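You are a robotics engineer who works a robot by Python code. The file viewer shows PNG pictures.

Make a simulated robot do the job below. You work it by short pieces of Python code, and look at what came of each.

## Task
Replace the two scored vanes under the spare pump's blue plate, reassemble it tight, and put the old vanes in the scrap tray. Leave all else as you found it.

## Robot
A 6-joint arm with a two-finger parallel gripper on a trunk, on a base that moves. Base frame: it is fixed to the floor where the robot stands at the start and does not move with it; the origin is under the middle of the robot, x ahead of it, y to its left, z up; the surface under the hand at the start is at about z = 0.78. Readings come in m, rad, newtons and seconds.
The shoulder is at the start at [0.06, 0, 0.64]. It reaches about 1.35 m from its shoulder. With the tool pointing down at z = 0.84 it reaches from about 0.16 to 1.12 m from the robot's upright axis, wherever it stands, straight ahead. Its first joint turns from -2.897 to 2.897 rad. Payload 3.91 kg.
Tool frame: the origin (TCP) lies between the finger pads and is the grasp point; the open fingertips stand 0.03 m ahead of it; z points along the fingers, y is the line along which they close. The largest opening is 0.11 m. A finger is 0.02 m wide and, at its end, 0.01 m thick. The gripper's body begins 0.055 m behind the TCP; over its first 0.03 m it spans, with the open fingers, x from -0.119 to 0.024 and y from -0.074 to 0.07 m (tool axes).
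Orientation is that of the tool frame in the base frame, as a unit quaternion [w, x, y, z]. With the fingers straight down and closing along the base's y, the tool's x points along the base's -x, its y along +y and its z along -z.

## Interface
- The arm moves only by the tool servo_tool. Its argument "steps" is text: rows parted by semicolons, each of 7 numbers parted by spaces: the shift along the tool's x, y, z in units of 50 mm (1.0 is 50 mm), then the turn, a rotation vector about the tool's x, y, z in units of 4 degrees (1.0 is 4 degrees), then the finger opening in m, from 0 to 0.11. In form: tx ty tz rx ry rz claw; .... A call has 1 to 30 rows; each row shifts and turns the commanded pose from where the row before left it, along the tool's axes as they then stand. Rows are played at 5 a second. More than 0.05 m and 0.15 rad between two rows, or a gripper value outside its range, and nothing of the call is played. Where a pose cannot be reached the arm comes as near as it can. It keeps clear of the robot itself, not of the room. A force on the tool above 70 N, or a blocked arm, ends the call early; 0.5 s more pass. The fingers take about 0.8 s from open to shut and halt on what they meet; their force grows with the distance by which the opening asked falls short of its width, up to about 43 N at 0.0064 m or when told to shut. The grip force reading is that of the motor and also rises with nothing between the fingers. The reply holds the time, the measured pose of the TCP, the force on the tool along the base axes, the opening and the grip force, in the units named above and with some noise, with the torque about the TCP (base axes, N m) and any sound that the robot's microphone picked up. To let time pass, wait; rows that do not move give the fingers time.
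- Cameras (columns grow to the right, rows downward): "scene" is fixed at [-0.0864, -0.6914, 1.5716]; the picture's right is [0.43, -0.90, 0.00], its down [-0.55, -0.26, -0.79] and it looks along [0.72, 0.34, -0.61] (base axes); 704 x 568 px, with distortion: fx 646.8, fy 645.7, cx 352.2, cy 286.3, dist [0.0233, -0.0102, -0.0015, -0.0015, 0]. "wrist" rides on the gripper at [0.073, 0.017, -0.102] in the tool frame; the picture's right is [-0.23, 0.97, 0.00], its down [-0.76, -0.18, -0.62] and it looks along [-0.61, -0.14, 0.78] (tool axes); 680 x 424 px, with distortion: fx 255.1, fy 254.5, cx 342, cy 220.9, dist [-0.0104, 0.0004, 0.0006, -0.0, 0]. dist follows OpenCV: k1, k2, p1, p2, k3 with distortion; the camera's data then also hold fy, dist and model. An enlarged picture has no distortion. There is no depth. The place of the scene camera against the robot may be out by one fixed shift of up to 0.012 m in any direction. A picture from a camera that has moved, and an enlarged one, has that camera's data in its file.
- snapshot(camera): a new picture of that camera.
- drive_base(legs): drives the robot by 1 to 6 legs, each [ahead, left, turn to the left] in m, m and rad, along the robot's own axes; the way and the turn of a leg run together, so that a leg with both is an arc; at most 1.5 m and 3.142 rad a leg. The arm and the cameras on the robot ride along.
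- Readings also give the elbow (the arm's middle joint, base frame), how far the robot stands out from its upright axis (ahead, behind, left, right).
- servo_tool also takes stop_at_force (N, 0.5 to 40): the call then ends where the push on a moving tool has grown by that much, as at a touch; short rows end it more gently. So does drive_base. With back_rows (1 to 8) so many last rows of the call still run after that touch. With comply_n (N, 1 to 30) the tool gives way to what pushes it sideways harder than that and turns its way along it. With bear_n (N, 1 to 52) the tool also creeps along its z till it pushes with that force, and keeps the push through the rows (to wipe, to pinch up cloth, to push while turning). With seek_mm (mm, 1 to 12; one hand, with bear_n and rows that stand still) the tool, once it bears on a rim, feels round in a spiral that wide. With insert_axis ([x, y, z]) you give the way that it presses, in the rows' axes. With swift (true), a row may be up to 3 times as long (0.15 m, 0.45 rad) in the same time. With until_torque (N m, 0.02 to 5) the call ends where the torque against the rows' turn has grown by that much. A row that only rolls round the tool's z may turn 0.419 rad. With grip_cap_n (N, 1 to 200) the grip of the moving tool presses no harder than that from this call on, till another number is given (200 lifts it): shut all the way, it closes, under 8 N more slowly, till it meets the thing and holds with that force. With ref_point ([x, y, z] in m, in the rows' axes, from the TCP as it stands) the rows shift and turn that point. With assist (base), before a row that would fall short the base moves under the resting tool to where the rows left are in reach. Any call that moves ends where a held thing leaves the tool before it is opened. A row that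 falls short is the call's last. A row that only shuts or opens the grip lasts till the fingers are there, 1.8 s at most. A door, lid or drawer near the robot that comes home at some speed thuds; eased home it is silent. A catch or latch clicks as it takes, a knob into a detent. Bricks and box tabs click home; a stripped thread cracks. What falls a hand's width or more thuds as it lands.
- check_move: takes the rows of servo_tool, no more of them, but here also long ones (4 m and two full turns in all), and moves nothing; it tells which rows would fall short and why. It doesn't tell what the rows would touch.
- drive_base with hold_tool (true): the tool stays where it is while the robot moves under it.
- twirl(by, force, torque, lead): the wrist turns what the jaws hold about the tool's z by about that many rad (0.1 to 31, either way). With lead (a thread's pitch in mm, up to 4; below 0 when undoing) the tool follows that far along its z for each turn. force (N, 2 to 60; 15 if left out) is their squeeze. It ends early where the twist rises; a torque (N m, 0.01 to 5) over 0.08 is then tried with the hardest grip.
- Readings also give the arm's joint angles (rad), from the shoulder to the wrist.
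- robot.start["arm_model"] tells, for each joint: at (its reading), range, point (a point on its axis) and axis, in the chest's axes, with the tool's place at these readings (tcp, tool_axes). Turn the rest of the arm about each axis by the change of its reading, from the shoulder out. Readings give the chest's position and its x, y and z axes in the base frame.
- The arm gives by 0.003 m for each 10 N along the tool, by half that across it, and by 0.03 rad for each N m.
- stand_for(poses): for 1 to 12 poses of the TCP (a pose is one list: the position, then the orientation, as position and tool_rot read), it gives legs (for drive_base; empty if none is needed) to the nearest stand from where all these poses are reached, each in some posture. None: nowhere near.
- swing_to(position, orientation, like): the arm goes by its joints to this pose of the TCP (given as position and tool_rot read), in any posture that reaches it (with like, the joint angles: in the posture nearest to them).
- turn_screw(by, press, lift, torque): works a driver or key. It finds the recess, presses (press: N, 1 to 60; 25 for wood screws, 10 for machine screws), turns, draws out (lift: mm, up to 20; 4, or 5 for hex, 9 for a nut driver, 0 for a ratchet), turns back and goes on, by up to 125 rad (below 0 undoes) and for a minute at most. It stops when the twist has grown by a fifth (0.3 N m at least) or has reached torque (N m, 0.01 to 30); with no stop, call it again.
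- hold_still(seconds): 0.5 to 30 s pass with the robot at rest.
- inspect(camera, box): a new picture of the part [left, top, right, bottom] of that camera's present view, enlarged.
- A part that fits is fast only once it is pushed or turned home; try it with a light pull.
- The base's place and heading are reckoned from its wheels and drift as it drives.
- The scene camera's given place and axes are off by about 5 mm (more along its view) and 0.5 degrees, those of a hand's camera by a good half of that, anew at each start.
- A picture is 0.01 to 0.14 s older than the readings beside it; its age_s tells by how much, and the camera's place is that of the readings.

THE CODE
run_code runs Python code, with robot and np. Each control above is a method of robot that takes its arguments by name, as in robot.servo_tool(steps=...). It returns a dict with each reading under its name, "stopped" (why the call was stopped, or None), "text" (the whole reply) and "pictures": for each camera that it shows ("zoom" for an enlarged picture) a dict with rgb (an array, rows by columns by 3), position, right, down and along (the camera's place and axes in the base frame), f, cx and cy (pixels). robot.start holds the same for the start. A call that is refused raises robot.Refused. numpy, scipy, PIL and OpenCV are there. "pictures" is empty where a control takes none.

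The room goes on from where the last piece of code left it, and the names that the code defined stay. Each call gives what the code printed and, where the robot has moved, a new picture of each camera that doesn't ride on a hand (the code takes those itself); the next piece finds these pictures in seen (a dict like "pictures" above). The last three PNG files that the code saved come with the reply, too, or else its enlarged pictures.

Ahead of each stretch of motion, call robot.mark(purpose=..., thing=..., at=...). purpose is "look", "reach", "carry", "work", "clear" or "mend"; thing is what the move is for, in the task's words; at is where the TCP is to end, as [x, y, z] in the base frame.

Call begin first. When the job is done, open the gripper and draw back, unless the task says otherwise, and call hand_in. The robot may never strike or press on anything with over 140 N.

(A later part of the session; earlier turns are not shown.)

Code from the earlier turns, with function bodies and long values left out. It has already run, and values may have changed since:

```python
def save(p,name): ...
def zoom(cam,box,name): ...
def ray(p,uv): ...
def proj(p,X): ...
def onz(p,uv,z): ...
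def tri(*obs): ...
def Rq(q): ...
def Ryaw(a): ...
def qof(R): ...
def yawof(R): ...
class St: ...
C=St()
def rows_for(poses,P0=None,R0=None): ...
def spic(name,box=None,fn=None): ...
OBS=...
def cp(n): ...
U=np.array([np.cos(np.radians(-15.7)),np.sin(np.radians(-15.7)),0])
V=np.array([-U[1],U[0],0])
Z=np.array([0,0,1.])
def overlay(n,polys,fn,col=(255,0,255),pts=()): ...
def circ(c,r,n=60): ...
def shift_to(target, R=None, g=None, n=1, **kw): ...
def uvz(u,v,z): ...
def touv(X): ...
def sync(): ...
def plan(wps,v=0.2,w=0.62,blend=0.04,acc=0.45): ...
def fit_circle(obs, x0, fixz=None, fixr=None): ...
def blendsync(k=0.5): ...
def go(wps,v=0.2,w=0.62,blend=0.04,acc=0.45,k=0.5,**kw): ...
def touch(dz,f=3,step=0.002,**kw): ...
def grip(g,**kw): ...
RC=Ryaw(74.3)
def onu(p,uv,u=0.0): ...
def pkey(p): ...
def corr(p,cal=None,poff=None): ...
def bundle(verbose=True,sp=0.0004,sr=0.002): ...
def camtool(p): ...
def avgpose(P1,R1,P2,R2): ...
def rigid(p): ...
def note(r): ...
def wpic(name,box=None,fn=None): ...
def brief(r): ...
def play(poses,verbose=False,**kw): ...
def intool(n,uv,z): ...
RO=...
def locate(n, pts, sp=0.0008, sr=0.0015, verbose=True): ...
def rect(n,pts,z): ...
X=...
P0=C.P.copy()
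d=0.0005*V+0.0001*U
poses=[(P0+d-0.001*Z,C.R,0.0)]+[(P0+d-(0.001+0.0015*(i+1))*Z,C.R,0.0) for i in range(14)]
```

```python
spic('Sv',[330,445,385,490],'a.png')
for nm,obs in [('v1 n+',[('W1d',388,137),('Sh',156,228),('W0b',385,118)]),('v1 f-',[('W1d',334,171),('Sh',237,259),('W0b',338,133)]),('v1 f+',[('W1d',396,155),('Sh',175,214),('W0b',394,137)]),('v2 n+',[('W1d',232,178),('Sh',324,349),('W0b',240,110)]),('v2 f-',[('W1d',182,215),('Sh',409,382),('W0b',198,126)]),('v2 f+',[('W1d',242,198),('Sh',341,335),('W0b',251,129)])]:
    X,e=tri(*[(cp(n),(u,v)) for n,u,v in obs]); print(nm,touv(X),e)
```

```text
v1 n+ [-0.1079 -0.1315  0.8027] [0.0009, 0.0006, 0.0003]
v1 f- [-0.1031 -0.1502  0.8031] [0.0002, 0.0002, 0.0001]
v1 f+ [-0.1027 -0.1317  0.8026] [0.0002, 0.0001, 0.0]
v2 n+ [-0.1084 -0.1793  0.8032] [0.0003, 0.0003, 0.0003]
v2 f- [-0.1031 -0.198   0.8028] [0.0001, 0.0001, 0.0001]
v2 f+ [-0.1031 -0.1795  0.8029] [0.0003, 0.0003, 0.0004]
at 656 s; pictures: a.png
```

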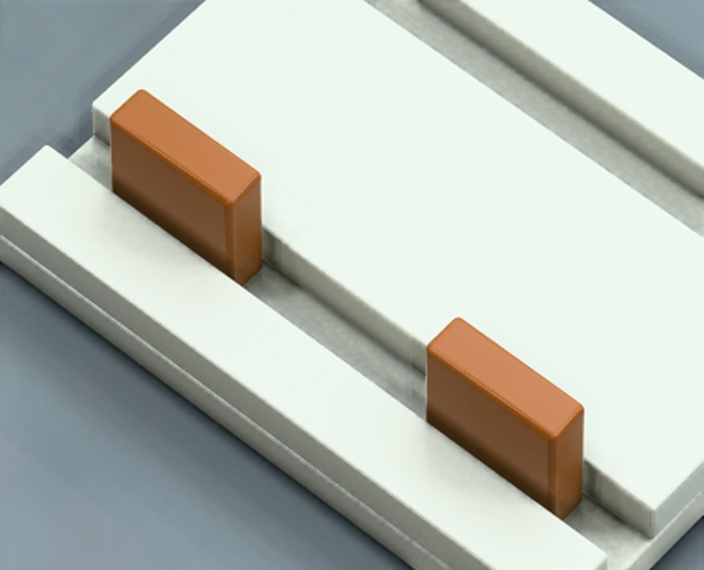

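```python
robot.mark(purpose='clear',thing='black rotor',at=list(RO+1.04*Z))
r=grip(0.056); wpic('W58a',[260,110,430,260],'c.png')
RV=Ryaw(-105.7); N1=uvz(-0.1057,-0.141,0); N2=uvz(-0.1057,-0.1888,0)
robot.mark(purpose='reach',thing='first new vane',at=list(N1+0.8265*Z))
pl=[(RO+1.055*Z,RC,0.056),(uvz(-0.04,-0.075,1.06),Ryaw(0),0.04),(uvz(-0.1,-0.138,1.01),Ryaw(-85),0.02),(N1+0.95*Z,RV,0.02),(N1+0.848*Z,RV,0.02)]
blendsync(0.5); ps=plan(pl,blend=0.025,w=0.7); print(len(ps),robot.check_move(steps=rows_for(ps[:30]))['text'])
r=play(ps)
wpic('W59',None); wpic('W59a',[290,120,410,230],'a.png'); spic('S59a',[315,400,405,490],'b.png')
```

```text
t 656.8 pos [ 0.5822 -0.3083  0.9745] uvz [-0.0059 -0.0007  0.9745] err mm [ 0.4 -0.1 -0.9] [ 0.3 -1.  -0.8] yaw 74.1 rot err [ 0.06  0.1  -0.19] F [0.5, -0.3, 0.1] T [-0.02, 0.04, -0.03] gap 0.0563 0.1 stop None
['mean force: [-0.22, -0.05, -0.57]']
30 every row is in reach
t 663.3 pos [ 0.4487 -0.4157  0.8477] uvz [-0.1053 -0.1402  0.8477] err mm [ 0.7  1.  -0.9] [0.5 0.2 0.4] yaw -105.5 rot err [ 0.03 -0.15  0.17] F [0.0, 0.3, -0.5] T [0.05, -0.02, 0.03] gap 0.0204 0.1 stop None
at 663 s; pictures: scene, c.png, a.png, b.png
```

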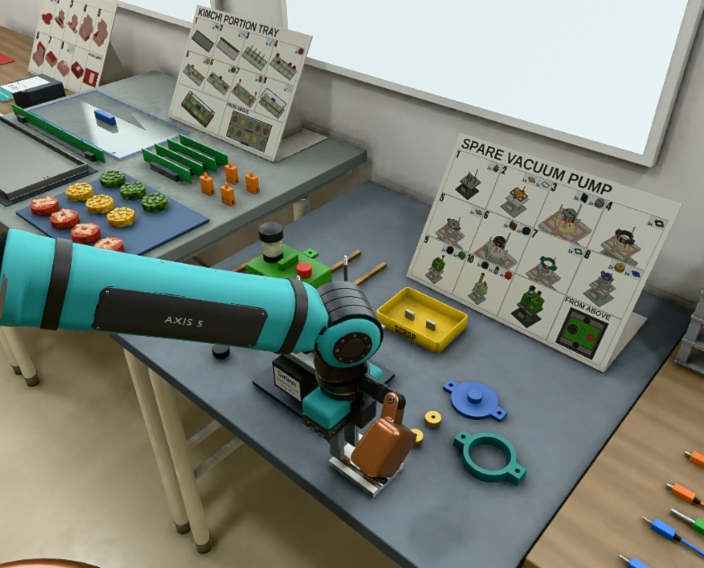

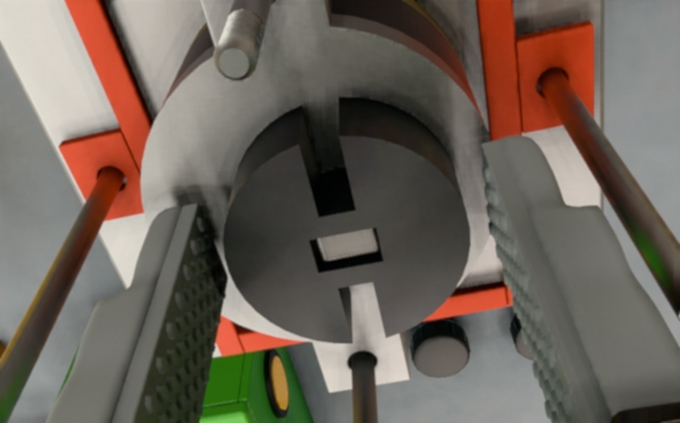

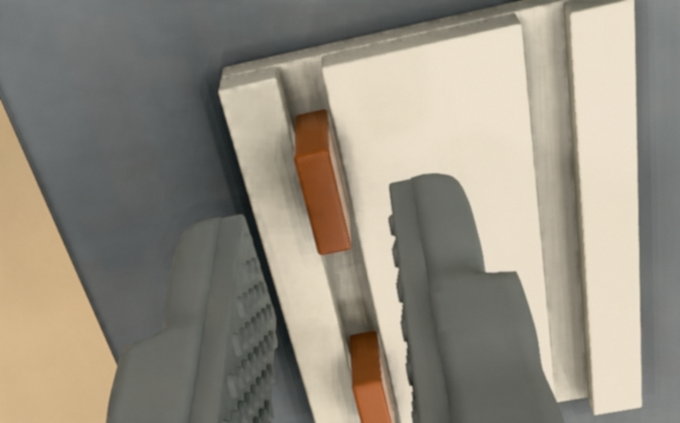

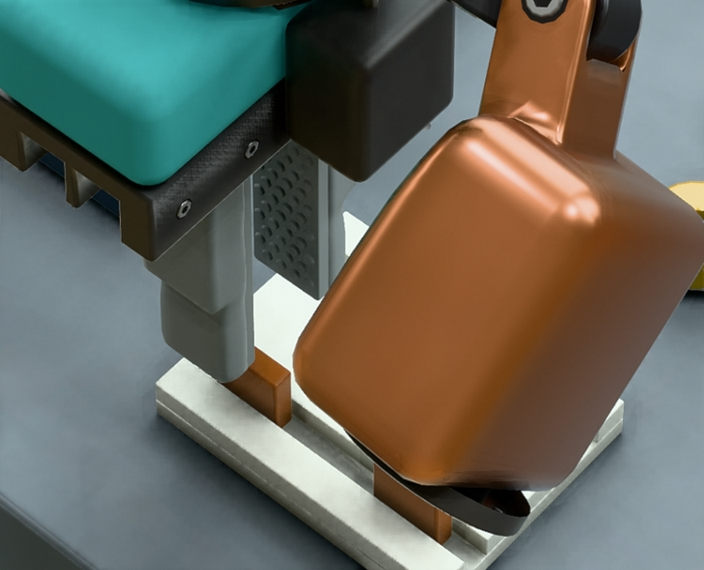

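```python
OBS['hB']+=[('W59a',218,92),('S59a',156,384)]; OBS['hG']+=[('W59a',322,67)]; OBS['hD']+=[('W59a',521,24)]; OBS['hF']+=[('W59a',634,9)]; OBS['hE']+=[('W59a',641,408)]; OBS['hH']+=[('W59a',594,415)]; OBS['hC']+=[('W59a',557,402)]
OBS['v1n+']=[('W59a',295,156),('Sv',109,120)]; OBS['v1f+']=[('W59a',328,150),('Sv',141,88),('W1d',396,155)]
OBS['v1n-']=[('W59a',319,255),('Sv',231,206)]; OBS['v1f-']=[('W59a',351,249),('Sv',262,173),('W1d',334,171)]
PT=bundle(False,sp=0.0006,sr=0.0013)
X=np.array([touv(PT[k]) for k in ['v1n+','v1f+','v1n-','v1f-']]); print(X,X.mean(0)); print(touv(cp('W59a')['P']),touv(C.P),yawof(cp('W59a')['R']))
for k in ['hB','hG','hD','hF','hE']: print(k,touv(PT[k]))
```

```text
wrist [-2.2282 -2.4358  1.1557] [-0.1086 -0.2594 -0.086 ] sd [0.2467 0.5143 0.6379] [0.0839 0.0854 0.0705]
scene [-0.9098  4.4918  7.1575] [ 0.2762 -0.3599  0.2435]
tool [ 23.1694  45.8997  25.22   -64.2779  -0.084    9.5082   0.8938  29.8404]
rms 0.671145648048276 [(('hC', 'W59a'), array([-0.5, 10.8])), (('red', 'S2a'), array([0.4, 2.5])), (('knob2', 'S2a'), array([-0.5,  4. ]))]
[[-0.1084 -0.1312  0.8015]
 [-0.1029 -0.1312  0.8021]
 [-0.1085 -0.1499  0.8018]
 [-0.103  -0.1498  0.8023]] [-0.1057 -0.1405  0.8019]
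[-0.105  -0.1403  0.8481] [-0.1057 -0.141   0.848 ] -105.5238302745238
hB [-0.1194 -0.1222  0.7902]
hG [-0.1017 -0.122   0.7903]
hD [-0.0696 -0.1224  0.7904]
hF [-0.0525 -0.1232  0.792 ]
hE [-0.0524 -0.207   0.7907]
at 663 s; pictures: none, as the robot has not moved
```

```python
OBS['hC'].pop()
P0=C.P.copy()
r=go([(P0-0.0003*U-0.0228*Z,C.R,0.014)],v=0.07,k=0)
wpic('W60a',[300,130,400,220],'c.png')
r=grip(0.0,grip_cap_n=15)
wpic('W61a',[300,130,400,220],'a.png'); spic('S61a',[325,435,375,480],'b.png')
```

```text
t 664.3 pos [ 0.449  -0.4169  0.8249] uvz [-0.1047 -0.1413  0.8249] err mm [ 1.6  0.4 -0.1] [ 0.8 -1.6 -0.5] yaw -105.5 rot err [ 0.03 -0.17  0.19] F [0.2, 0.3, 0.1] T [0.02, -0.02, 0.0] gap 0.014 0.0 stop None
t 665.2 pos [ 0.4482 -0.4166  0.8243] uvz [-0.1055 -0.1413  0.8243] err mm [ 0.6 -0.1 -1.4] [ 0.3 -0.6 -0.3] yaw -105.5 rot err [0.08 0.05 0.17] F [0.2, 0.2, 0.9] T [0.0, 0.01, 0.02] gap 0.0049 32.6 stop None
['mean force: [-0.3, 0.1, 0.87]']
at 665 s; pictures: scene, c.png, a.png, b.png
```

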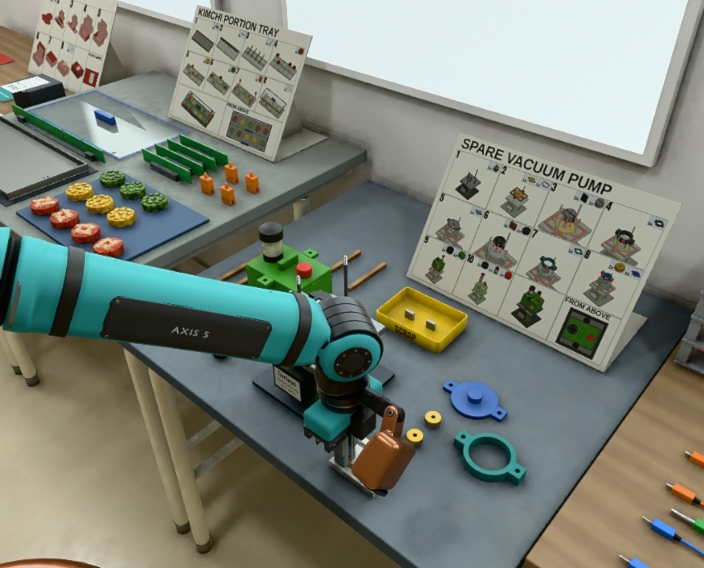

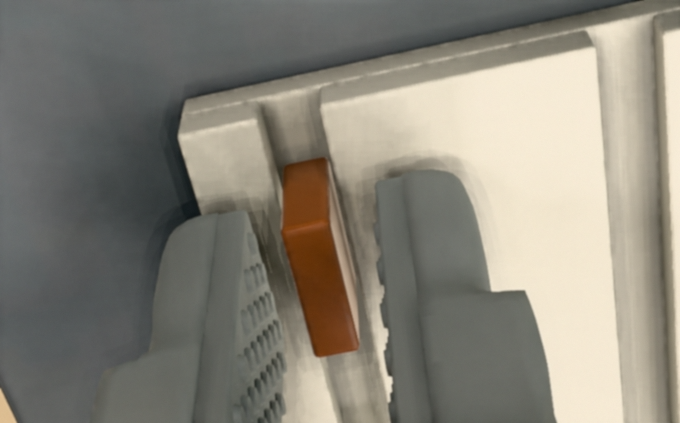

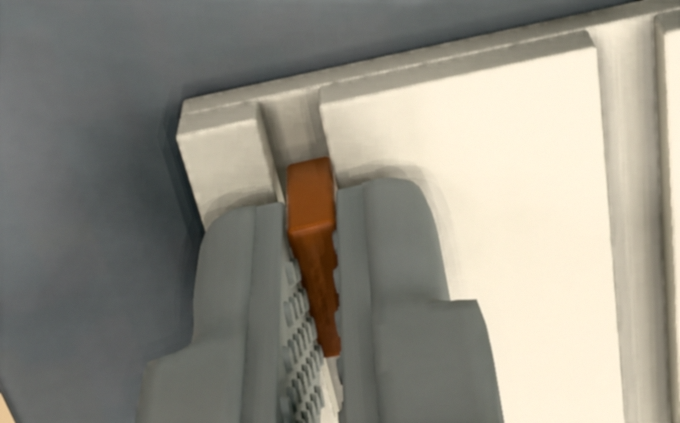

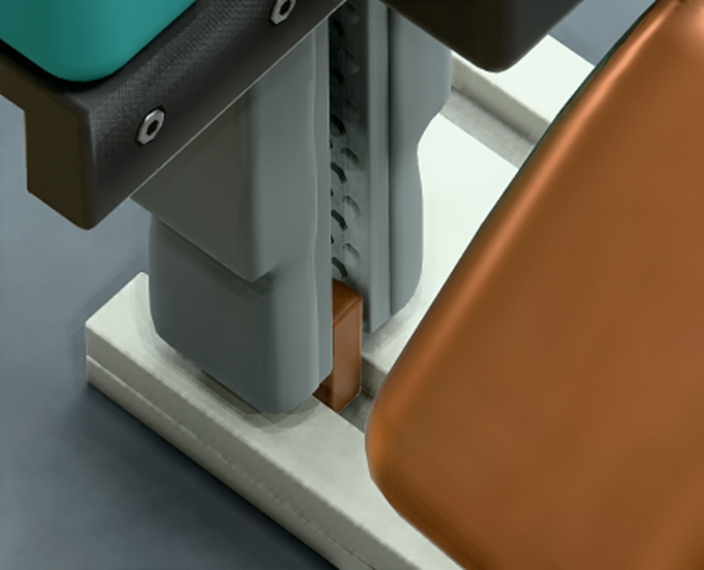

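```python
Pt,Rt=locate('W61a',[('hB',176,137),('hG',322,103),('hD',594,46)])
def tl(n,uv,z): 
    p=cp(n); return p['R'].T@(onz(p,uv,z)-p['P'])
print(tl('W61a',(288,236),0.802),tl('W61a',(335,228),0.802),tl('W61a',(288,165),0.785),tl('W61a',(329,156),0.785))
locate('W60a',[('hB',177,137),('hG',323,103),('hD',595,46)])
print(np.mean([tl('W60a',uv,0.802) for uv in [(281,235),(329,226),(315,357),(359,350)]],0))
SB=uvz(-0.006,-0.019,0); SA=uvz(-0.006,0.019,0)
robot.mark(purpose='carry',thing='first new vane into the rotor slot',at=list(SB+0.989*Z))
r=go([(C.P+0.015*Z,C.R,0.0,0.05),(C.P*[1,1,0]+1.0*Z,RV,0.0),(uvz(-0.03,-0.06,1.05),RV,0.0),(SB+1.04*Z,RV,0.0),(SB+1.003*Z,RV,0.0,0.06)],v=0.18,acc=0.35,blend=0.025,k=0)
wpic('W62a',[255,85,445,245],'a.png'); wpic('W62b',[310,130,390,200],'c.png'); spic('S62a',[288,280,352,332],'b.png')
```

```text
W61a true uvz [-0.1049 -0.1407  0.8247] yaw -105.54 tilt [-0.06  0.06] cmd [-0.106  -0.141   0.8252] res [-0.  -0.8 -1.   0.1  1.2  0.6]
[ 0.0087 -0.0028  0.0227] [0.0085 0.0027 0.0227] [ 0.0093 -0.0029  0.0397] [0.0093 0.0024 0.0397]
W60a true uvz [-0.1051 -0.1406  0.825 ] yaw -105.52 tilt [0.16 0.08] cmd [-0.106  -0.141   0.8252] res [ 0.1 -0.7 -1.   0.1  0.7  0.5]
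[-0.0001 -0.0008  0.023 ]
t 668.8 pos [ 0.5777 -0.325   1.0041] uvz [-0.0056 -0.018   1.0041] err mm [0.9 0.1 1.7] [0.4 1.6 0.6] yaw -105.5 rot err [-0.17 -0.07  0.19] F [0.3, -0.1, 0.1] T [-0.01, 0.02, 0.02] gap 0.0051 13.6 stop None
at 669 s; pictures: scene, a.png, c.png, b.png
```

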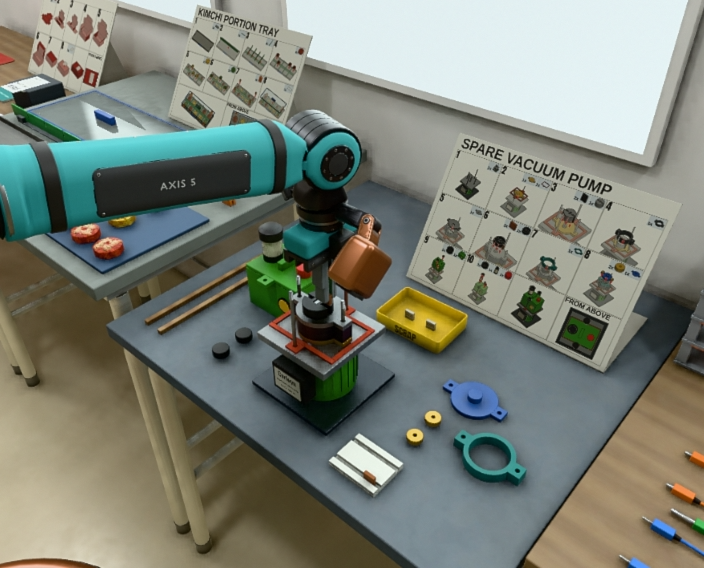

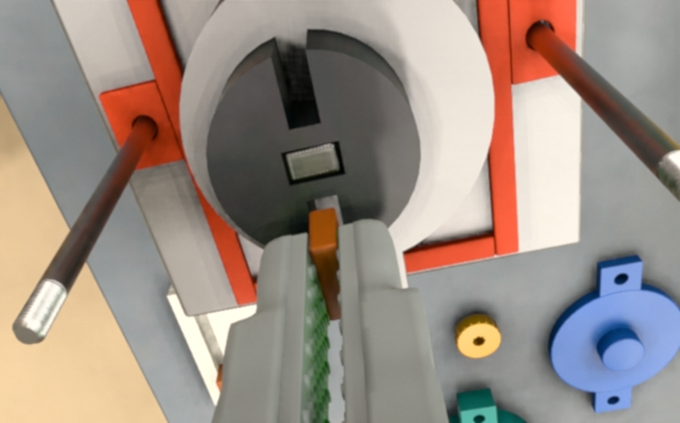

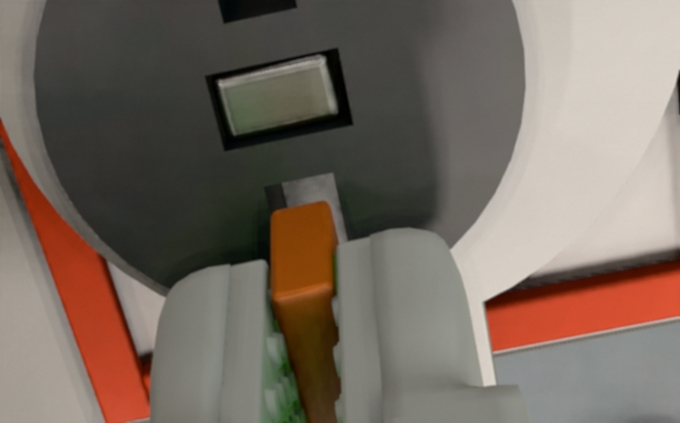

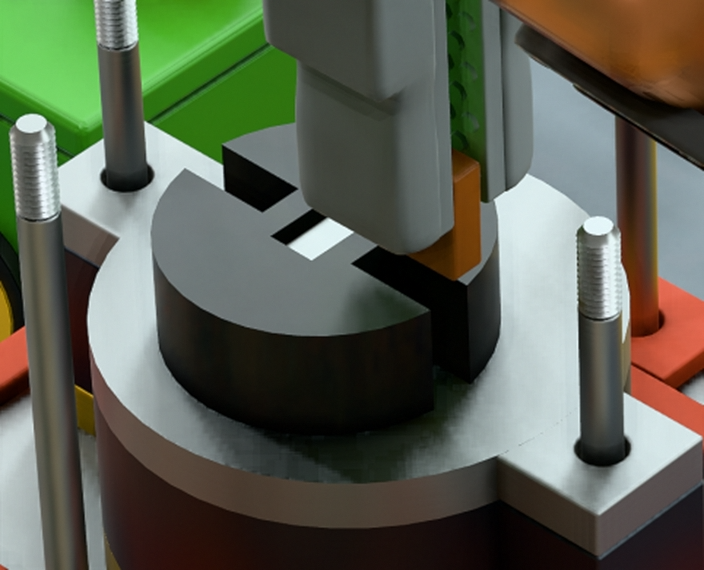

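```python
Pt,Rt=locate('W62a',[('stud1',25,331),('tab+',98,94),('fl-',160,314),('fl2-',579,240)])
zr=0.9573
hole=[touv(onz(cp('W62b'),uv,zr)) for uv in [(205,76),(338,47),(354,124),(224,151)]]; print('hole',np.mean(hole,0),np.array(hole))
print('tri',[ (touv(tri((cp('W62b'),w),(cp('S62a'),s))[0])) for w,s in [((205,76),(271,237)),((224,151),(311,261)),((264,187),(351,263)),((219,25),(263,213))]])
sl=[touv(onz(cp('W62b'),uv,zr)) for uv in [(264,187),(333,173)]]; print('slot',sl,np.mean(sl,0))
zb=Pt[2]-0.0397
vb=[touv(onz(cp('W62b'),uv,zb)) for uv in [(270,211),(329,200)]]; print('vane',vb,np.mean(vb,0))
print('vane tool',[tl('W62b',uv,zb) for uv in [(270,211),(329,200)]])
print('scene vane outer bottom',[touv(onz(cp('S62a'),uv,zb)) for uv in [(455,281),(481,264)]])
print('slot outer',[touv(onz(cp('S62a'),uv,zr)) for uv in [(430,310),(467,284)]])
```

```text
W62a true uvz [-0.0041 -0.0181  1.0034] yaw -105.31 tilt [ 0.33 -0.19] cmd [-0.006 -0.019  1.003] res [-4.3  0.  -3.3 -1.6 17.6  0.3 -4.6  1. ]
hole [-0.0042 -0.0005  0.9573] [[-0.0108  0.0035  0.9573]
 [ 0.0024  0.0034  0.9573]
 [ 0.0024 -0.0045  0.9573]
 [-0.0109 -0.0044  0.9573]]
tri [array([-0.0114,  0.004 ,  0.9573]), array([-0.0116, -0.0038,  0.9573]), array([-0.0085, -0.0084,  0.9575]), array([-0.0087,  0.0085,  0.9575])]
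slot [array([-0.0079, -0.0091,  0.9573]), array([-0.0007, -0.0092,  0.9573])] [-0.0043 -0.0091  0.9573]
vane [array([-0.0071, -0.0087,  0.9637]), array([-0.0012, -0.0089,  0.9637])] [-0.0042 -0.0088  0.9637]
vane tool [array([ 0.0095, -0.0032,  0.0397]), array([0.0093, 0.0027, 0.0397])]
scene vane outer bottom [array([-0.0085, -0.0269,  0.9637]), array([-0.0035, -0.0271,  0.9637])]
slot outer [array([-0.0096, -0.0231,  0.9573]), array([-0.0021, -0.023 ,  0.9573])]
at 669 s; pictures: none, as the robot has not moved
```

```python
def vane_vs_slot(nw,slot_px,vane_px,drop=0.0397):
    p=cp(nw); zb=p['P'][2]-drop
    sl=np.mean([touv(onz(p,uv,zr)) for uv in slot_px],0); vb=np.mean([touv(onz(p,uv,zb)) for uv in vane_px],0)
    print('slot end',sl,'vane end',vb,'diff mm',np.round((vb-sl)*1e3,2)); return vb-sl
def topic(n_from,n_to,uv):
    o,d=ray(cp(n_from),uv); return tuple(proj(cp(n_to),o+d*0.1)[0])
sh=[('shaft_n+',*topic('W62b','W62a',(216,81))),('shaft_f+',*topic('W62b','W62a',(325,55))),('shaft_f-',*topic('W62b','W62a',(339,113))),('shaft_n-',*topic('W62b','W62a',(232,137)))]
Pt,Rt=locate('W62a',[('stud1',25,331),('tab+',98,94),('fl2-',579,240)]+sh)
vane_vs_slot('W62b',[(264,187),(333,173)],[(270,211),(329,200)])
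print('scene vane outer bottom',[touv(onz(cp('S62a'),uv,Pt[2]-0.0397)) for uv in [(455,281),(481,264)]])
print('hole',np.mean([touv(onz(cp('W62b'),uv,zr)) for uv in [(205,76),(338,47),(354,124),(224,151)]],0))
```

```text
W62a true uvz [-0.0054 -0.0174  1.0032] yaw -105.50 tilt [ 0.13 -0.15] cmd [-0.006 -0.019  1.003] res [ 1.2  1.7  1.5 -0.1  0.1  1.7 -1.  -1.3 -0.3  0.2 -0.5 -0.5 -1.  -2.1]
slot end [-0.0058 -0.0083  0.9573] vane end [-0.0056 -0.0081  0.9635] diff mm [0.14 0.2  6.18]
scene vane outer bottom [array([-0.0082, -0.0267,  0.9635]), array([-0.0032, -0.0269,  0.9635])]
hole [-0.0056  0.0003  0.9573]
at 669 s; pictures: none, as the robot has not moved
```

```python
P0=C.P.copy(); d=-0.0008*V
r=play([(P0+d*0.6-0.002*Z,C.R,0.0),(P0+d-0.0042*Z,C.R,0.0)])
wpic('W63a',[255,85,445,245],'a.png'); wpic('W63b',[310,130,390,200],'c.png'); spic('S63a',[288,280,352,332],'b.png')
```

```text
t 669.6 pos [ 0.5765 -0.3267  0.9996] uvz [-0.0063 -0.02    0.9996] err mm [-0.3 -0.2  0.9] [-0.4 -0.1  0.7] yaw -105.5 rot err [-0.1  -0.05  0.18] F [0.9, 0.0, -0.3] T [0.02, 0.02, 0.0] gap 0.0051 14.5 stop None
at 670 s; pictures: scene, a.png, c.png, b.png
```

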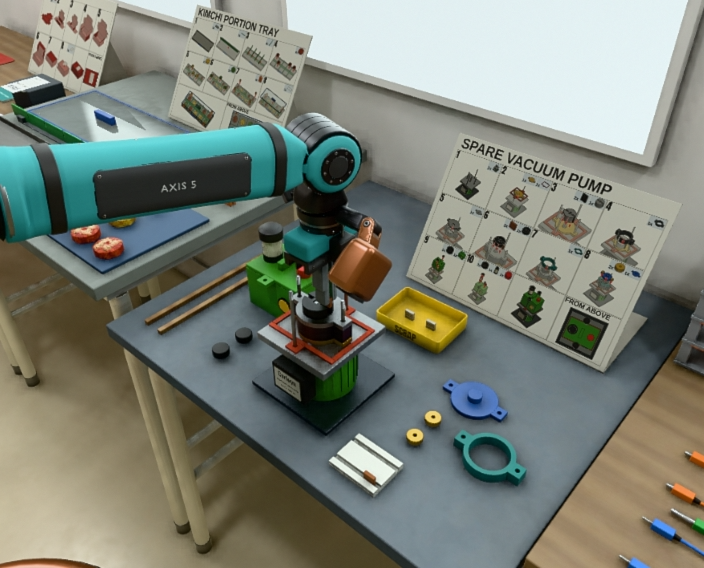

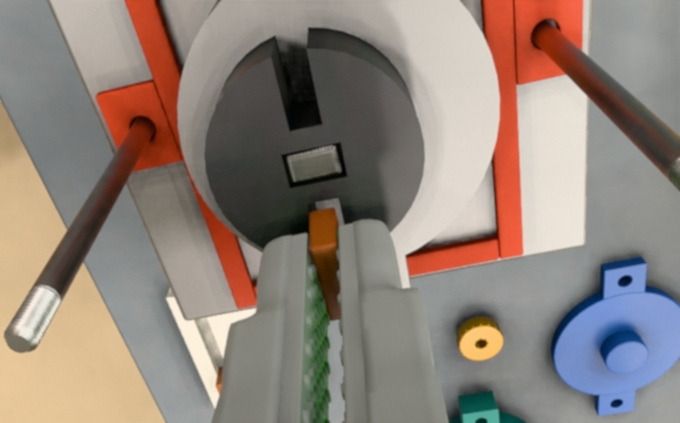

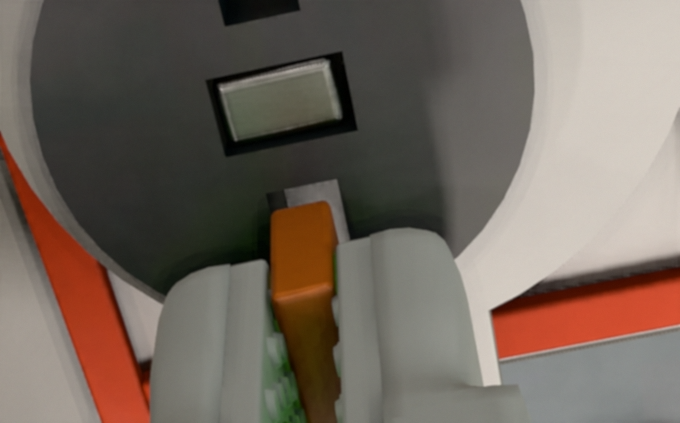

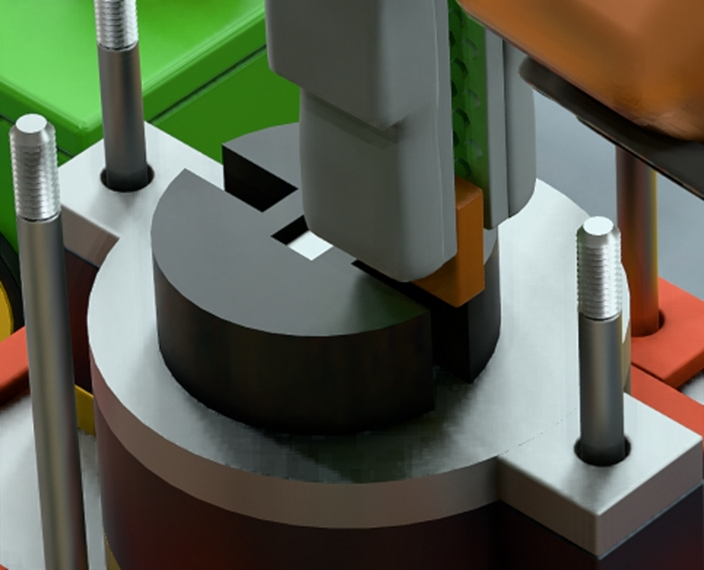

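```python
sh=[(k,*topic('W63b','W63a',uv)) for k,uv in [('shaft_n+',(217,84)),('shaft_f+',(329,58)),('shaft_f-',(343,117)),('shaft_n-',(234,142))]]
Pt,Rt=locate('W63a',[('stud1',17,342),('tab+',95,94),('fl2-',584,243)]+sh)
vane_vs_slot('W63b',[(266,193),(337,179)],[(270,211),(329,200)])
print('scene vane outer bottom',[touv(onz(cp('S63a'),uv,Pt[2]-0.0397)) for uv in [(458,308),(485,291)]])
```

```text
W63a true uvz [-0.0061 -0.0186  0.9988] yaw -105.53 tilt [ 0.13 -0.12] cmd [-0.006  -0.0198  0.9988] res [ 0.7  0.3  1.1  0.1  0.9  1.7 -0.9 -0.9 -0.1  0.4 -0.2 -0.2 -1.1 -1.9]
slot end [-0.0058 -0.0082  0.9573] vane end [-0.0063 -0.0093  0.9591] diff mm [-0.46 -1.15  1.77]
scene vane outer bottom [array([-0.0083, -0.0272,  0.9591]), array([-0.0032, -0.0275,  0.9591])]
at 670 s; pictures: none, as the robot has not moved
```

```python
P0=C.P.copy(); d=0.0003*U
poses=[(P0+d-0.0006*Z,C.R,0.0)]+[(P0+d+0.0003*V*max(0,i-3)/4-(0.0006+0.00125*(i+1))*Z,C.R,0.0) for i in range(8)]
r=play(poses,stop_at_force=3)
wpic('W64a',[255,85,445,245],'a.png'); wpic('W64b',[310,130,390,200],'c.png'); spic('S64a',[288,280,352,332],'b.png')
```

```text
t 671.9 pos [ 0.5783 -0.325   0.988 ] uvz [-0.0051 -0.0178  0.988 ] err mm [0.6 1.1 0. ] [ 1.6  1.8 -0.4] yaw -105.5 rot err [-0.12 -0.08  0.23] F [0.4, 0.1, -0.7] T [-0.02, 0.02, -0.03] gap 0.0051 14.6 stop None
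at 672 s; pictures: scene, a.png, c.png, b.png
```

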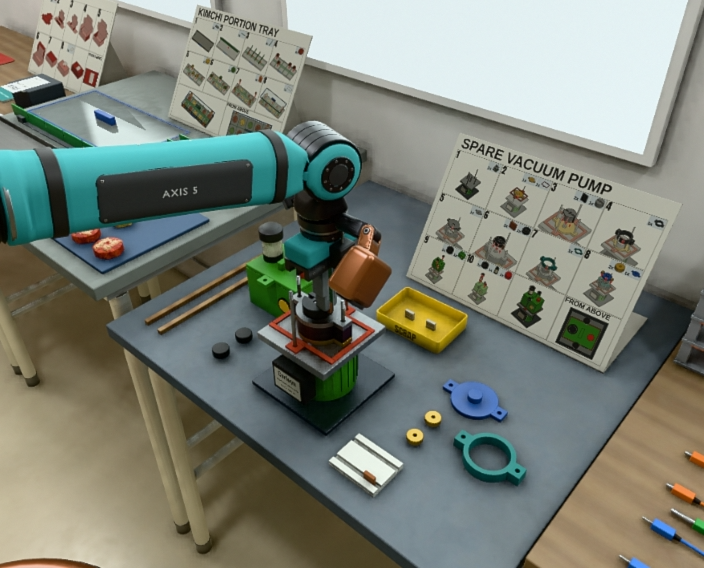

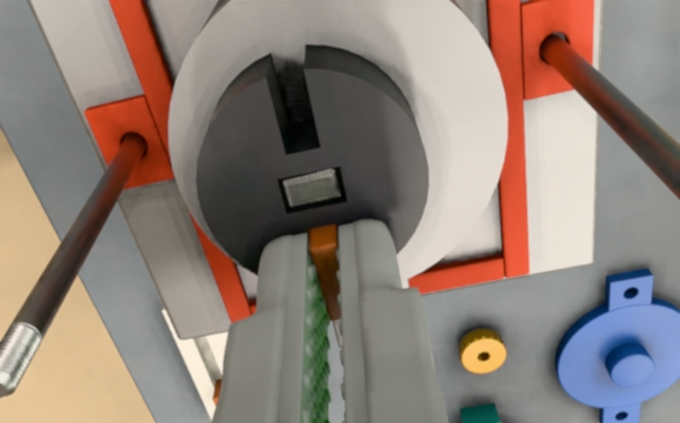

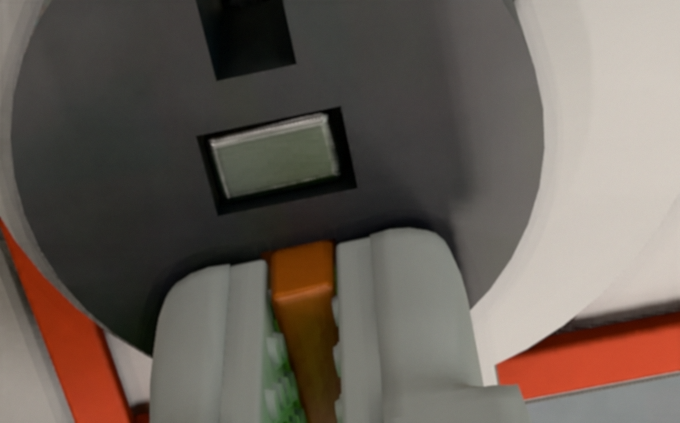

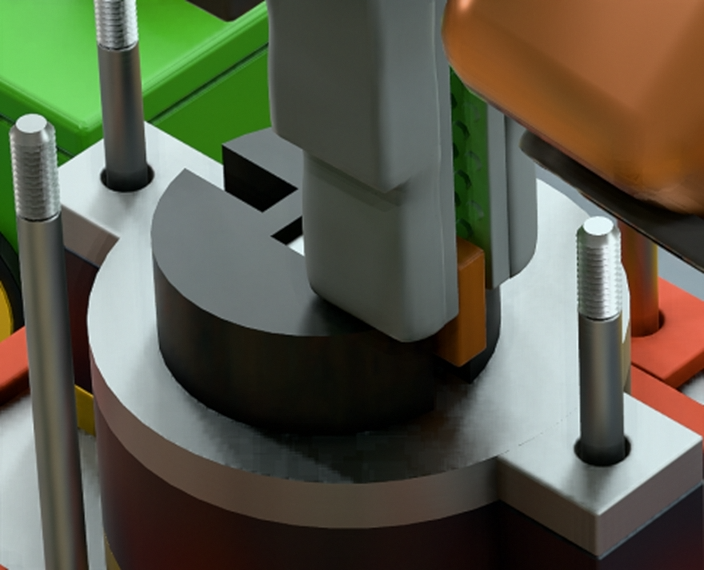

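```python
robot.mark(purpose='clear',thing='first new vane',at=list(SB+1.04*Z))
r=grip(0.02)
wpic('W65b',[305,130,395,215],'a.png'); spic('S65a',[288,280,352,332],'b.png')
```

```text
t 672.4 pos [ 0.5774 -0.3258  0.9879] uvz [-0.0057 -0.0189  0.9879] err mm [ 0.3  0.6 -0.4] [-0.   0.5 -0.2] yaw -105.6 rot err [-0.12 -0.04  0.12] F [0.7, 0.9, 0.3] T [0.02, 0.0, -0.05] gap 0.0201 0.1 stop None
['mean force: [0.12, 0.12, -0.06]']
at 672 s; pictures: scene, a.png, b.png
```

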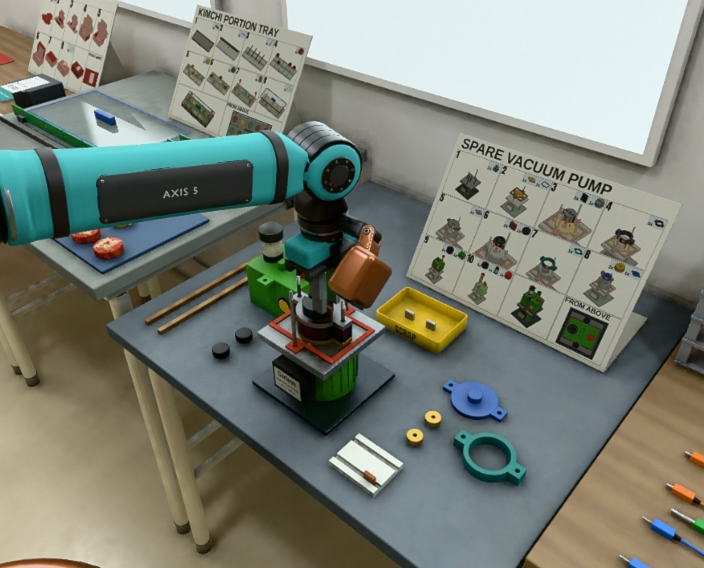

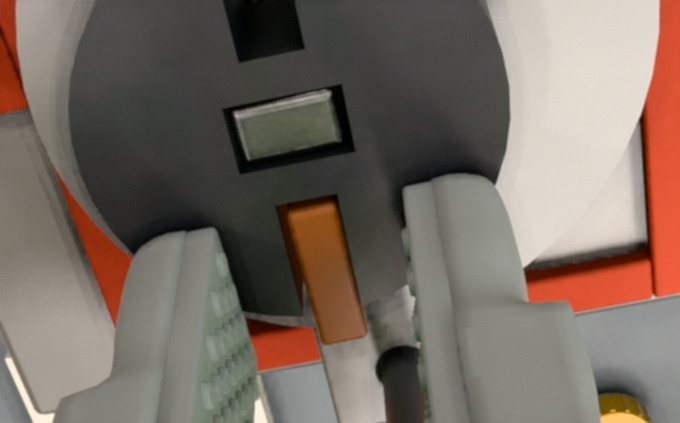

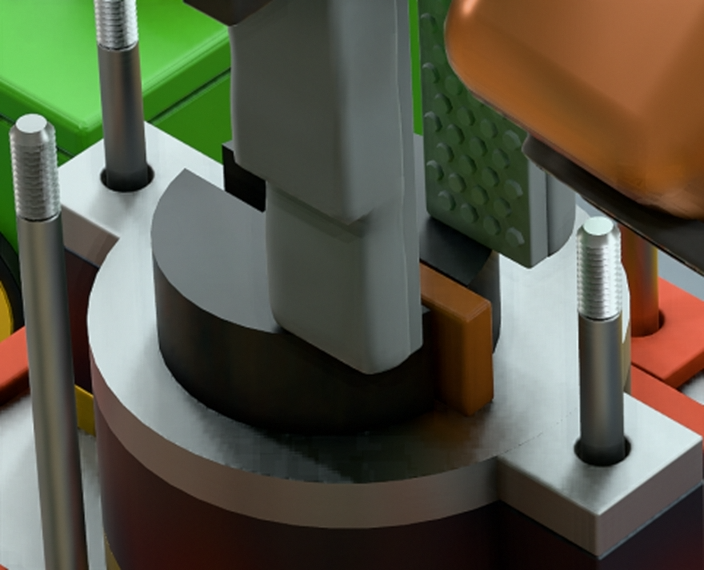

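```python
N2=uvz(-0.106,-0.1885,0)
robot.mark(purpose='reach',thing='second new vane',at=list(N2+0.825*Z))
r=go([(C.P*[1,1,0]+1.045*Z,RV,0.02),(uvz(-0.035,-0.08,1.05),RV,0.02),(N2+0.99*Z,RV,0.02),(N2+0.86*Z,RV,0.02),(N2+0.8255*Z,RV,0.015,0.07)],blend=0.025,k=0.2)
wpic('W66a',[300,130,400,220],'a.png'); wpic('W66',[280,70,440,230],'b.png')
```

```text
t 676.0 pos [ 0.4359 -0.4619  0.8257] uvz [-0.1052 -0.1881  0.8257] err mm [1.4 0.3 0.3] [ 0.5 -0.   0.1] yaw -105.5 rot err [-0.12  0.06  0.24] F [-1.0, -0.2, 0.7] T [-0.01, 0.04, 0.0] gap 0.0174 0.0 stop None
at 676 s; pictures: scene, a.png, b.png
```

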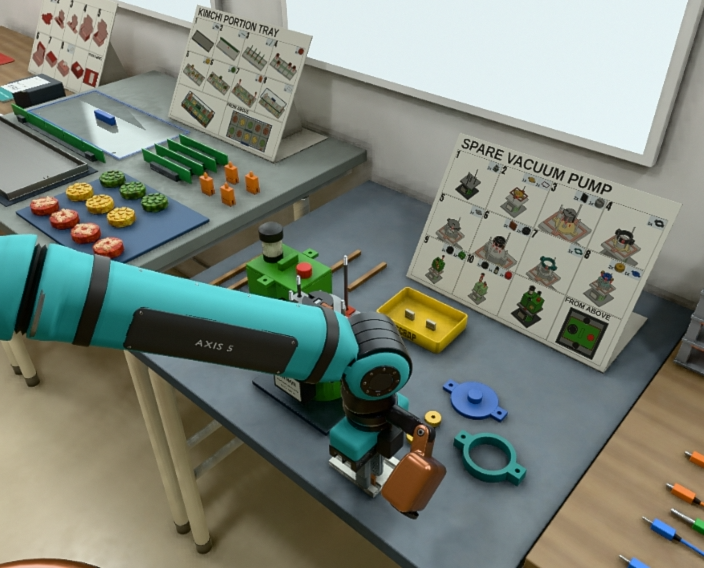

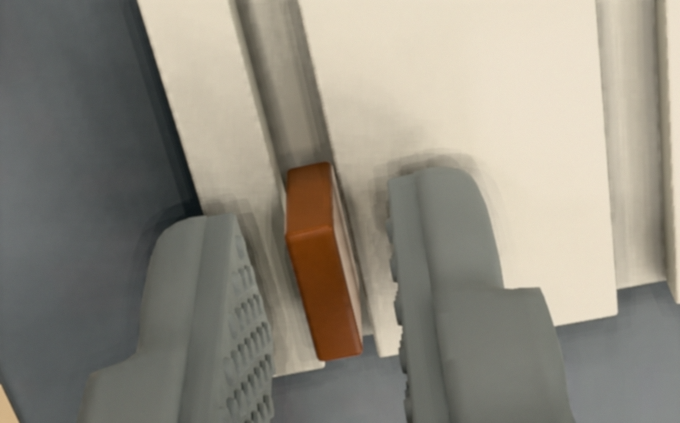

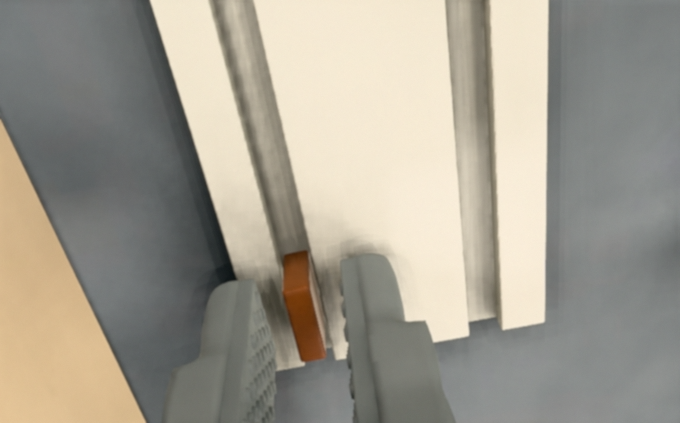

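```python
r=grip(0.0,grip_cap_n=15); wpic('W67a',[300,130,400,220])
Pt,Rt=locate('W66',[('hC',468,336),('hH',501,330),('hE',545,323)])
print(np.mean([tl('W66a',uv,0.802) for uv in [(285,239),(334,229),(318,361),(363,354)]],0))
SA=uvz(-0.006,0.0192,0)
robot.mark(purpose='carry',thing='second new vane into the rotor slot',at=list(SA+0.989*Z))
r=go([(C.P+0.015*Z,C.R,0.0,0.05),(C.P*[1,1,0]+1.0*Z,RV,0.0),(uvz(-0.02,-0.06,1.05),RV,0.0),(SA+1.04*Z,RV,0.0),(SA+1.002*Z,RV,0.0,0.06)],v=0.18,acc=0.35,blend=0.025,k=0)
wpic('W68a',[255,105,445,265],'a.png'); wpic('W68b',[310,130,390,200],'c.png'); spic('S68a',[288,280,352,332],'b.png')
```

```text
t 677.8 pos [ 0.4357 -0.4619  0.826 ] uvz [-0.1053 -0.1882  0.826 ] err mm [1.3 0.3 0.6] [ 0.3 -0.1  0.5] yaw -105.5 rot err [-0.02 -0.08  0.17] F [-1.4, 0.9, 1.8] T [-0.02, 0.06, -0.03] gap 0.0053 13.9 stop None
['mean force: [-0.6, 0.0, 0.54]']
W66 true uvz [-0.1053 -0.1876  0.8252] yaw -105.45 tilt [-0.03 -0.13] cmd [-0.106  -0.1885  0.8255] res [-0.  -0.6  0.4  0.2 -0.5  0. ]
[-0.0009 -0.0005  0.0232]
t 681.8 pos [ 0.5861 -0.2872  1.0028] uvz [-0.0078  0.0207  1.0028] err mm [-1.7  1.8 -0.1] [-1.   2.   1.7] yaw -105.5 rot err [-0.   -0.15  0.2 ] F [0.2, 0.0, -0.5] T [0.01, -0.02, -0.01] gap 0.0053 14.2 stop None
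at 682 s; pictures: scene, a.png, c.png, b.png
```

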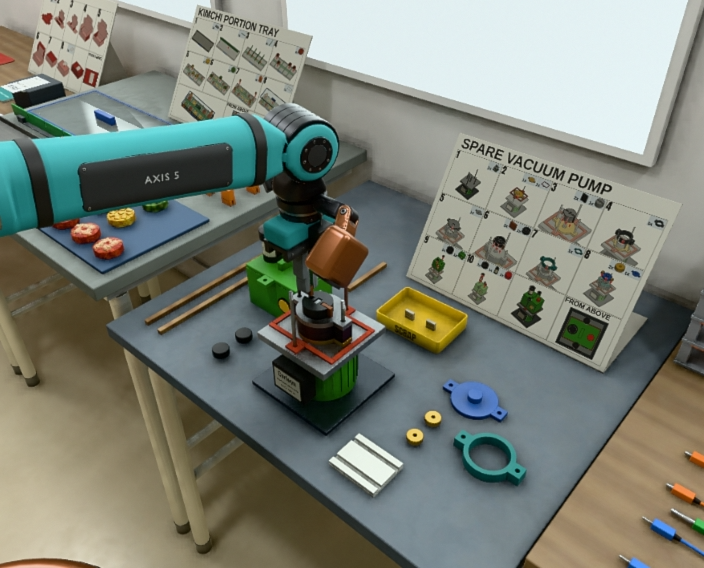

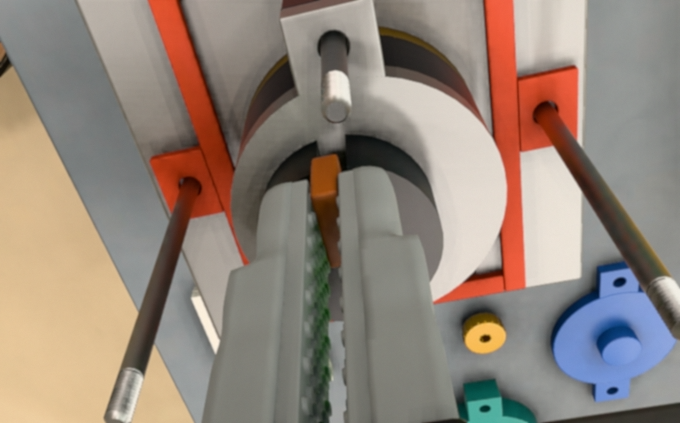

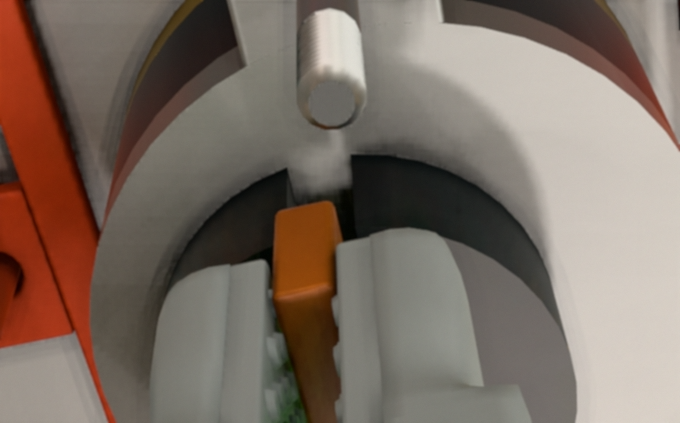

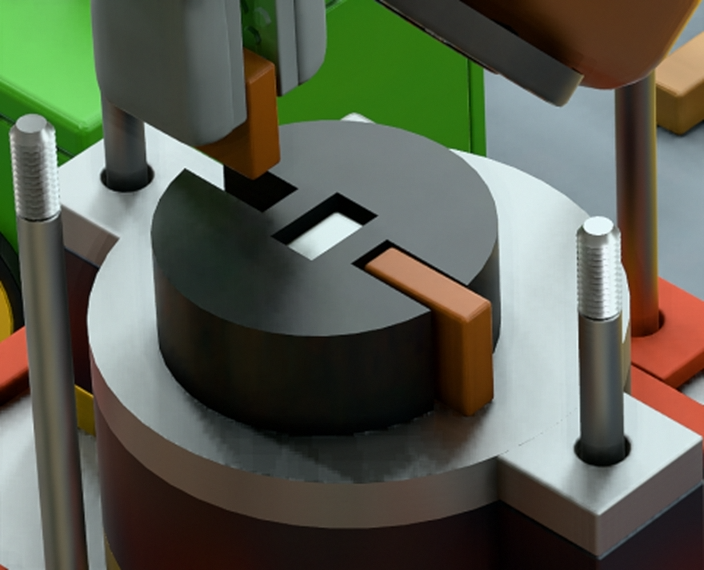

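```python
Pt,Rt=locate('W68a',[('sA',*topic('W68b','W68a',(332,104))),('tab+',149,159),('fl2-',581,278)])
zb=Pt[2]-0.0402
print('vane outer (wrist)',[touv(onz(cp('W68b'),uv,zb)) for uv in [(274,211),(333,200)]])
print('slot mouth bottom (wrist)',[touv(onz(cp('W68b'),uv,0.9398)) for uv in [(286,168),(351,155)]])
print('vane inner (scene)',[touv(onz(cp('S68a'),uv,zb)) for uv in [(252,180),(280,163)]])
print('slot inner (scene)',[touv(onz(cp('S68a'),uv,zr)) for uv in [(263,213),(298,190)]],'mouth',[touv(onz(cp('S68a'),uv,zr)) for uv in [(184,169)]],touv(onz(cp('S62a'),(221,145),zr)))
print('vane B outer',[touv(onz(cp('S68a'),uv,0.957)) for uv in [(465,325),(494,304)]])
```

```text
W68a true uvz [-0.0063  0.0205  1.0023] yaw -105.50 tilt [0.19 0.03] cmd [-0.006   0.0192  1.002 ] res [-0.2 -0.   1.3 -0.5  0.1  0.3]
vane outer (wrist) [array([-0.0091,  0.0297,  0.9621]), array([-0.0032,  0.0295,  0.9621])]
slot mouth bottom (wrist) [array([-0.0093,  0.0239,  0.9398]), array([-0.0019,  0.0238,  0.9398])]
vane inner (scene) [array([-0.009 ,  0.0109,  0.9621]), array([-0.0037,  0.0106,  0.9621])]
slot inner (scene) [array([-0.0091,  0.009 ,  0.9573]), array([-0.0022,  0.0089,  0.9573])] mouth [array([-0.0092,  0.0243,  0.9573])] [-0.0019  0.0242  0.9573]
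vane B outer [array([-0.0086, -0.0286,  0.957 ]), array([-0.0027, -0.0285,  0.957 ])]
at 682 s; pictures: none, as the robot has not moved
```

```python
P0=C.P.copy(); d=0.0005*U-0.0002*V
r=play([(P0+d*0.6-0.0016*Z,C.R,0.0),(P0+d-0.0032*Z,C.R,0.0)])
wpic('W69a',[255,105,445,265],'a.png'); wpic('W69b',[310,130,390,200],'c.png'); spic('S69a',[288,280,352,332],'b.png')
```

```text
t 682.6 pos [ 0.5881 -0.2889  0.9988] uvz [-0.0054  0.0196  0.9988] err mm [-0.   0.5  0.2] [ 0.6  0.5 -0.2] yaw -105.5 rot err [-0.07 -0.16  0.21] F [0.6, -0.3, 0.1] T [-0.01, 0.01, 0.01] gap 0.0053 14.6 stop None
at 683 s; pictures: scene, a.png, c.png, b.png
```

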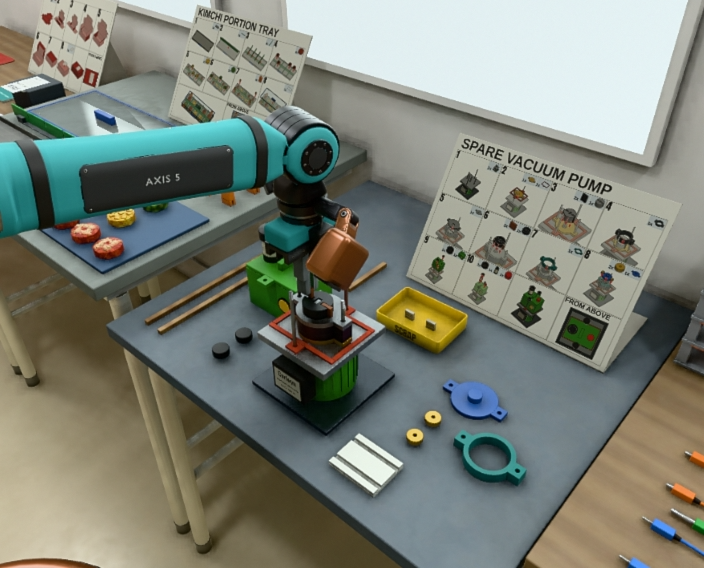

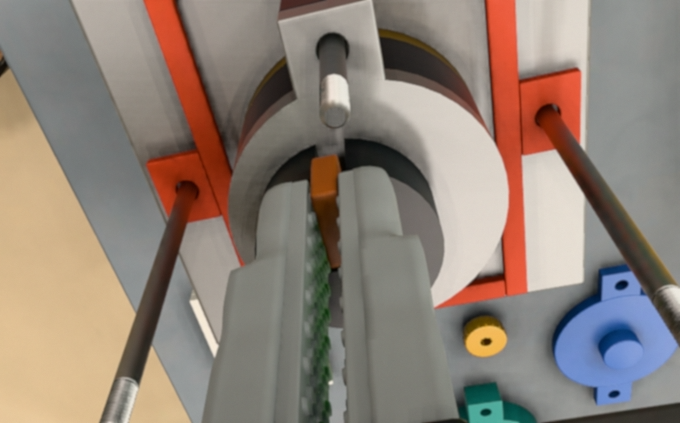

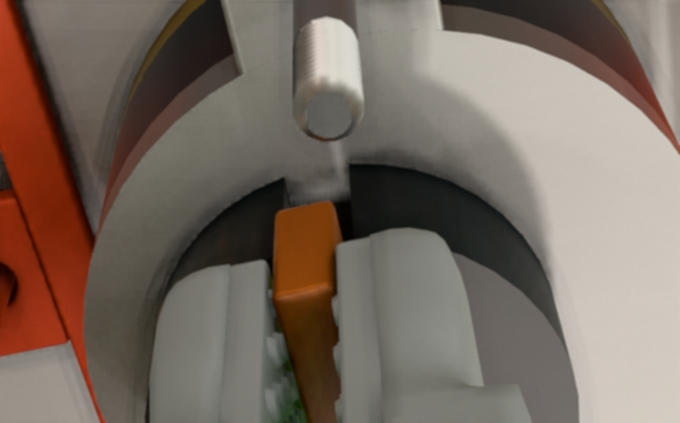

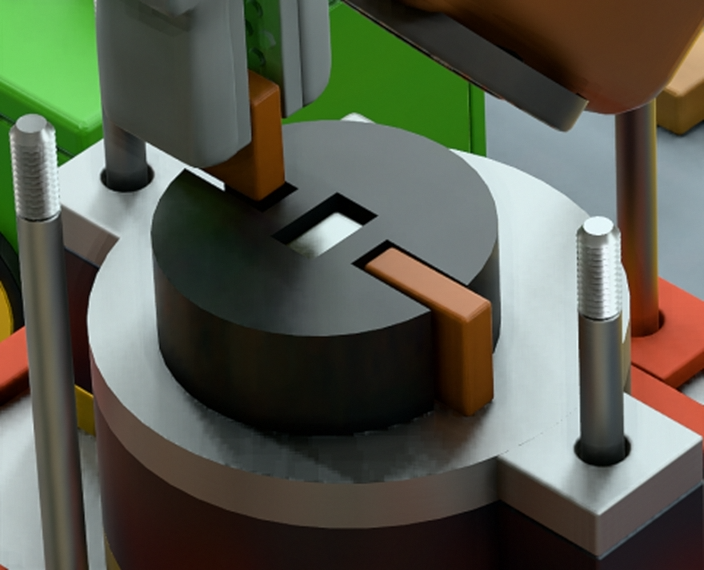

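```python
Pt,Rt=locate('W69a',[('sA',*topic('W69b','W69a',(329,115))),('tab+',146,162),('fl2-',584,282)])
zb=Pt[2]-0.0402
vo=np.mean([touv(onz(cp('W69b'),uv,zb)) for uv in [(274,211),(333,200)]],0); sm=np.mean([touv(onz(cp('W69b'),uv,0.9398)) for uv in [(283,177),(349,164)]],0)
print(vo,sm,'scene',[touv(onz(cp('S69a'),uv,zb)) for uv in [(256,201),(285,184)]])
if abs(vo[0]-sm[0])<0.0005:
    P0=C.P.copy()
    poses=[(P0-0.0005*V*max(0,i-3)/5-(0.00118*(i+1))*Z,C.R,0.0) for i in range(9)]
    r=play(poses,stop_at_force=3)
    wpic('W70b',[310,130,390,200],'a.png'); spic('S70a',[288,280,352,332],'b.png')
```

```text
W69a true uvz [-0.0061  0.0198  0.9985] yaw -105.51 tilt [ 0.19 -0.03] cmd [-0.0055  0.019   0.9988] res [-0.5 -0.1  0.5 -0.4 -0.4  0.5]
[-0.0059  0.0288  0.9583] [-0.0055  0.0238  0.9398] scene [array([-0.0087,  0.0107,  0.9583]), array([-0.0033,  0.0103,  0.9583])]
t 684.8 pos [ 0.5863 -0.2904  0.9885] uvz [-0.0068  0.0177  0.9885] err mm [-1.1  0.  -0.1] [-1.8 -0.9  0.6] yaw -105.5 rot err [-0.03 -0.19  0.15] F [0.2, 0.4, 0.1] T [0.01, -0.01, -0.02] gap 0.0053 14.9 stop None
at 685 s; pictures: scene, a.png, b.png
```

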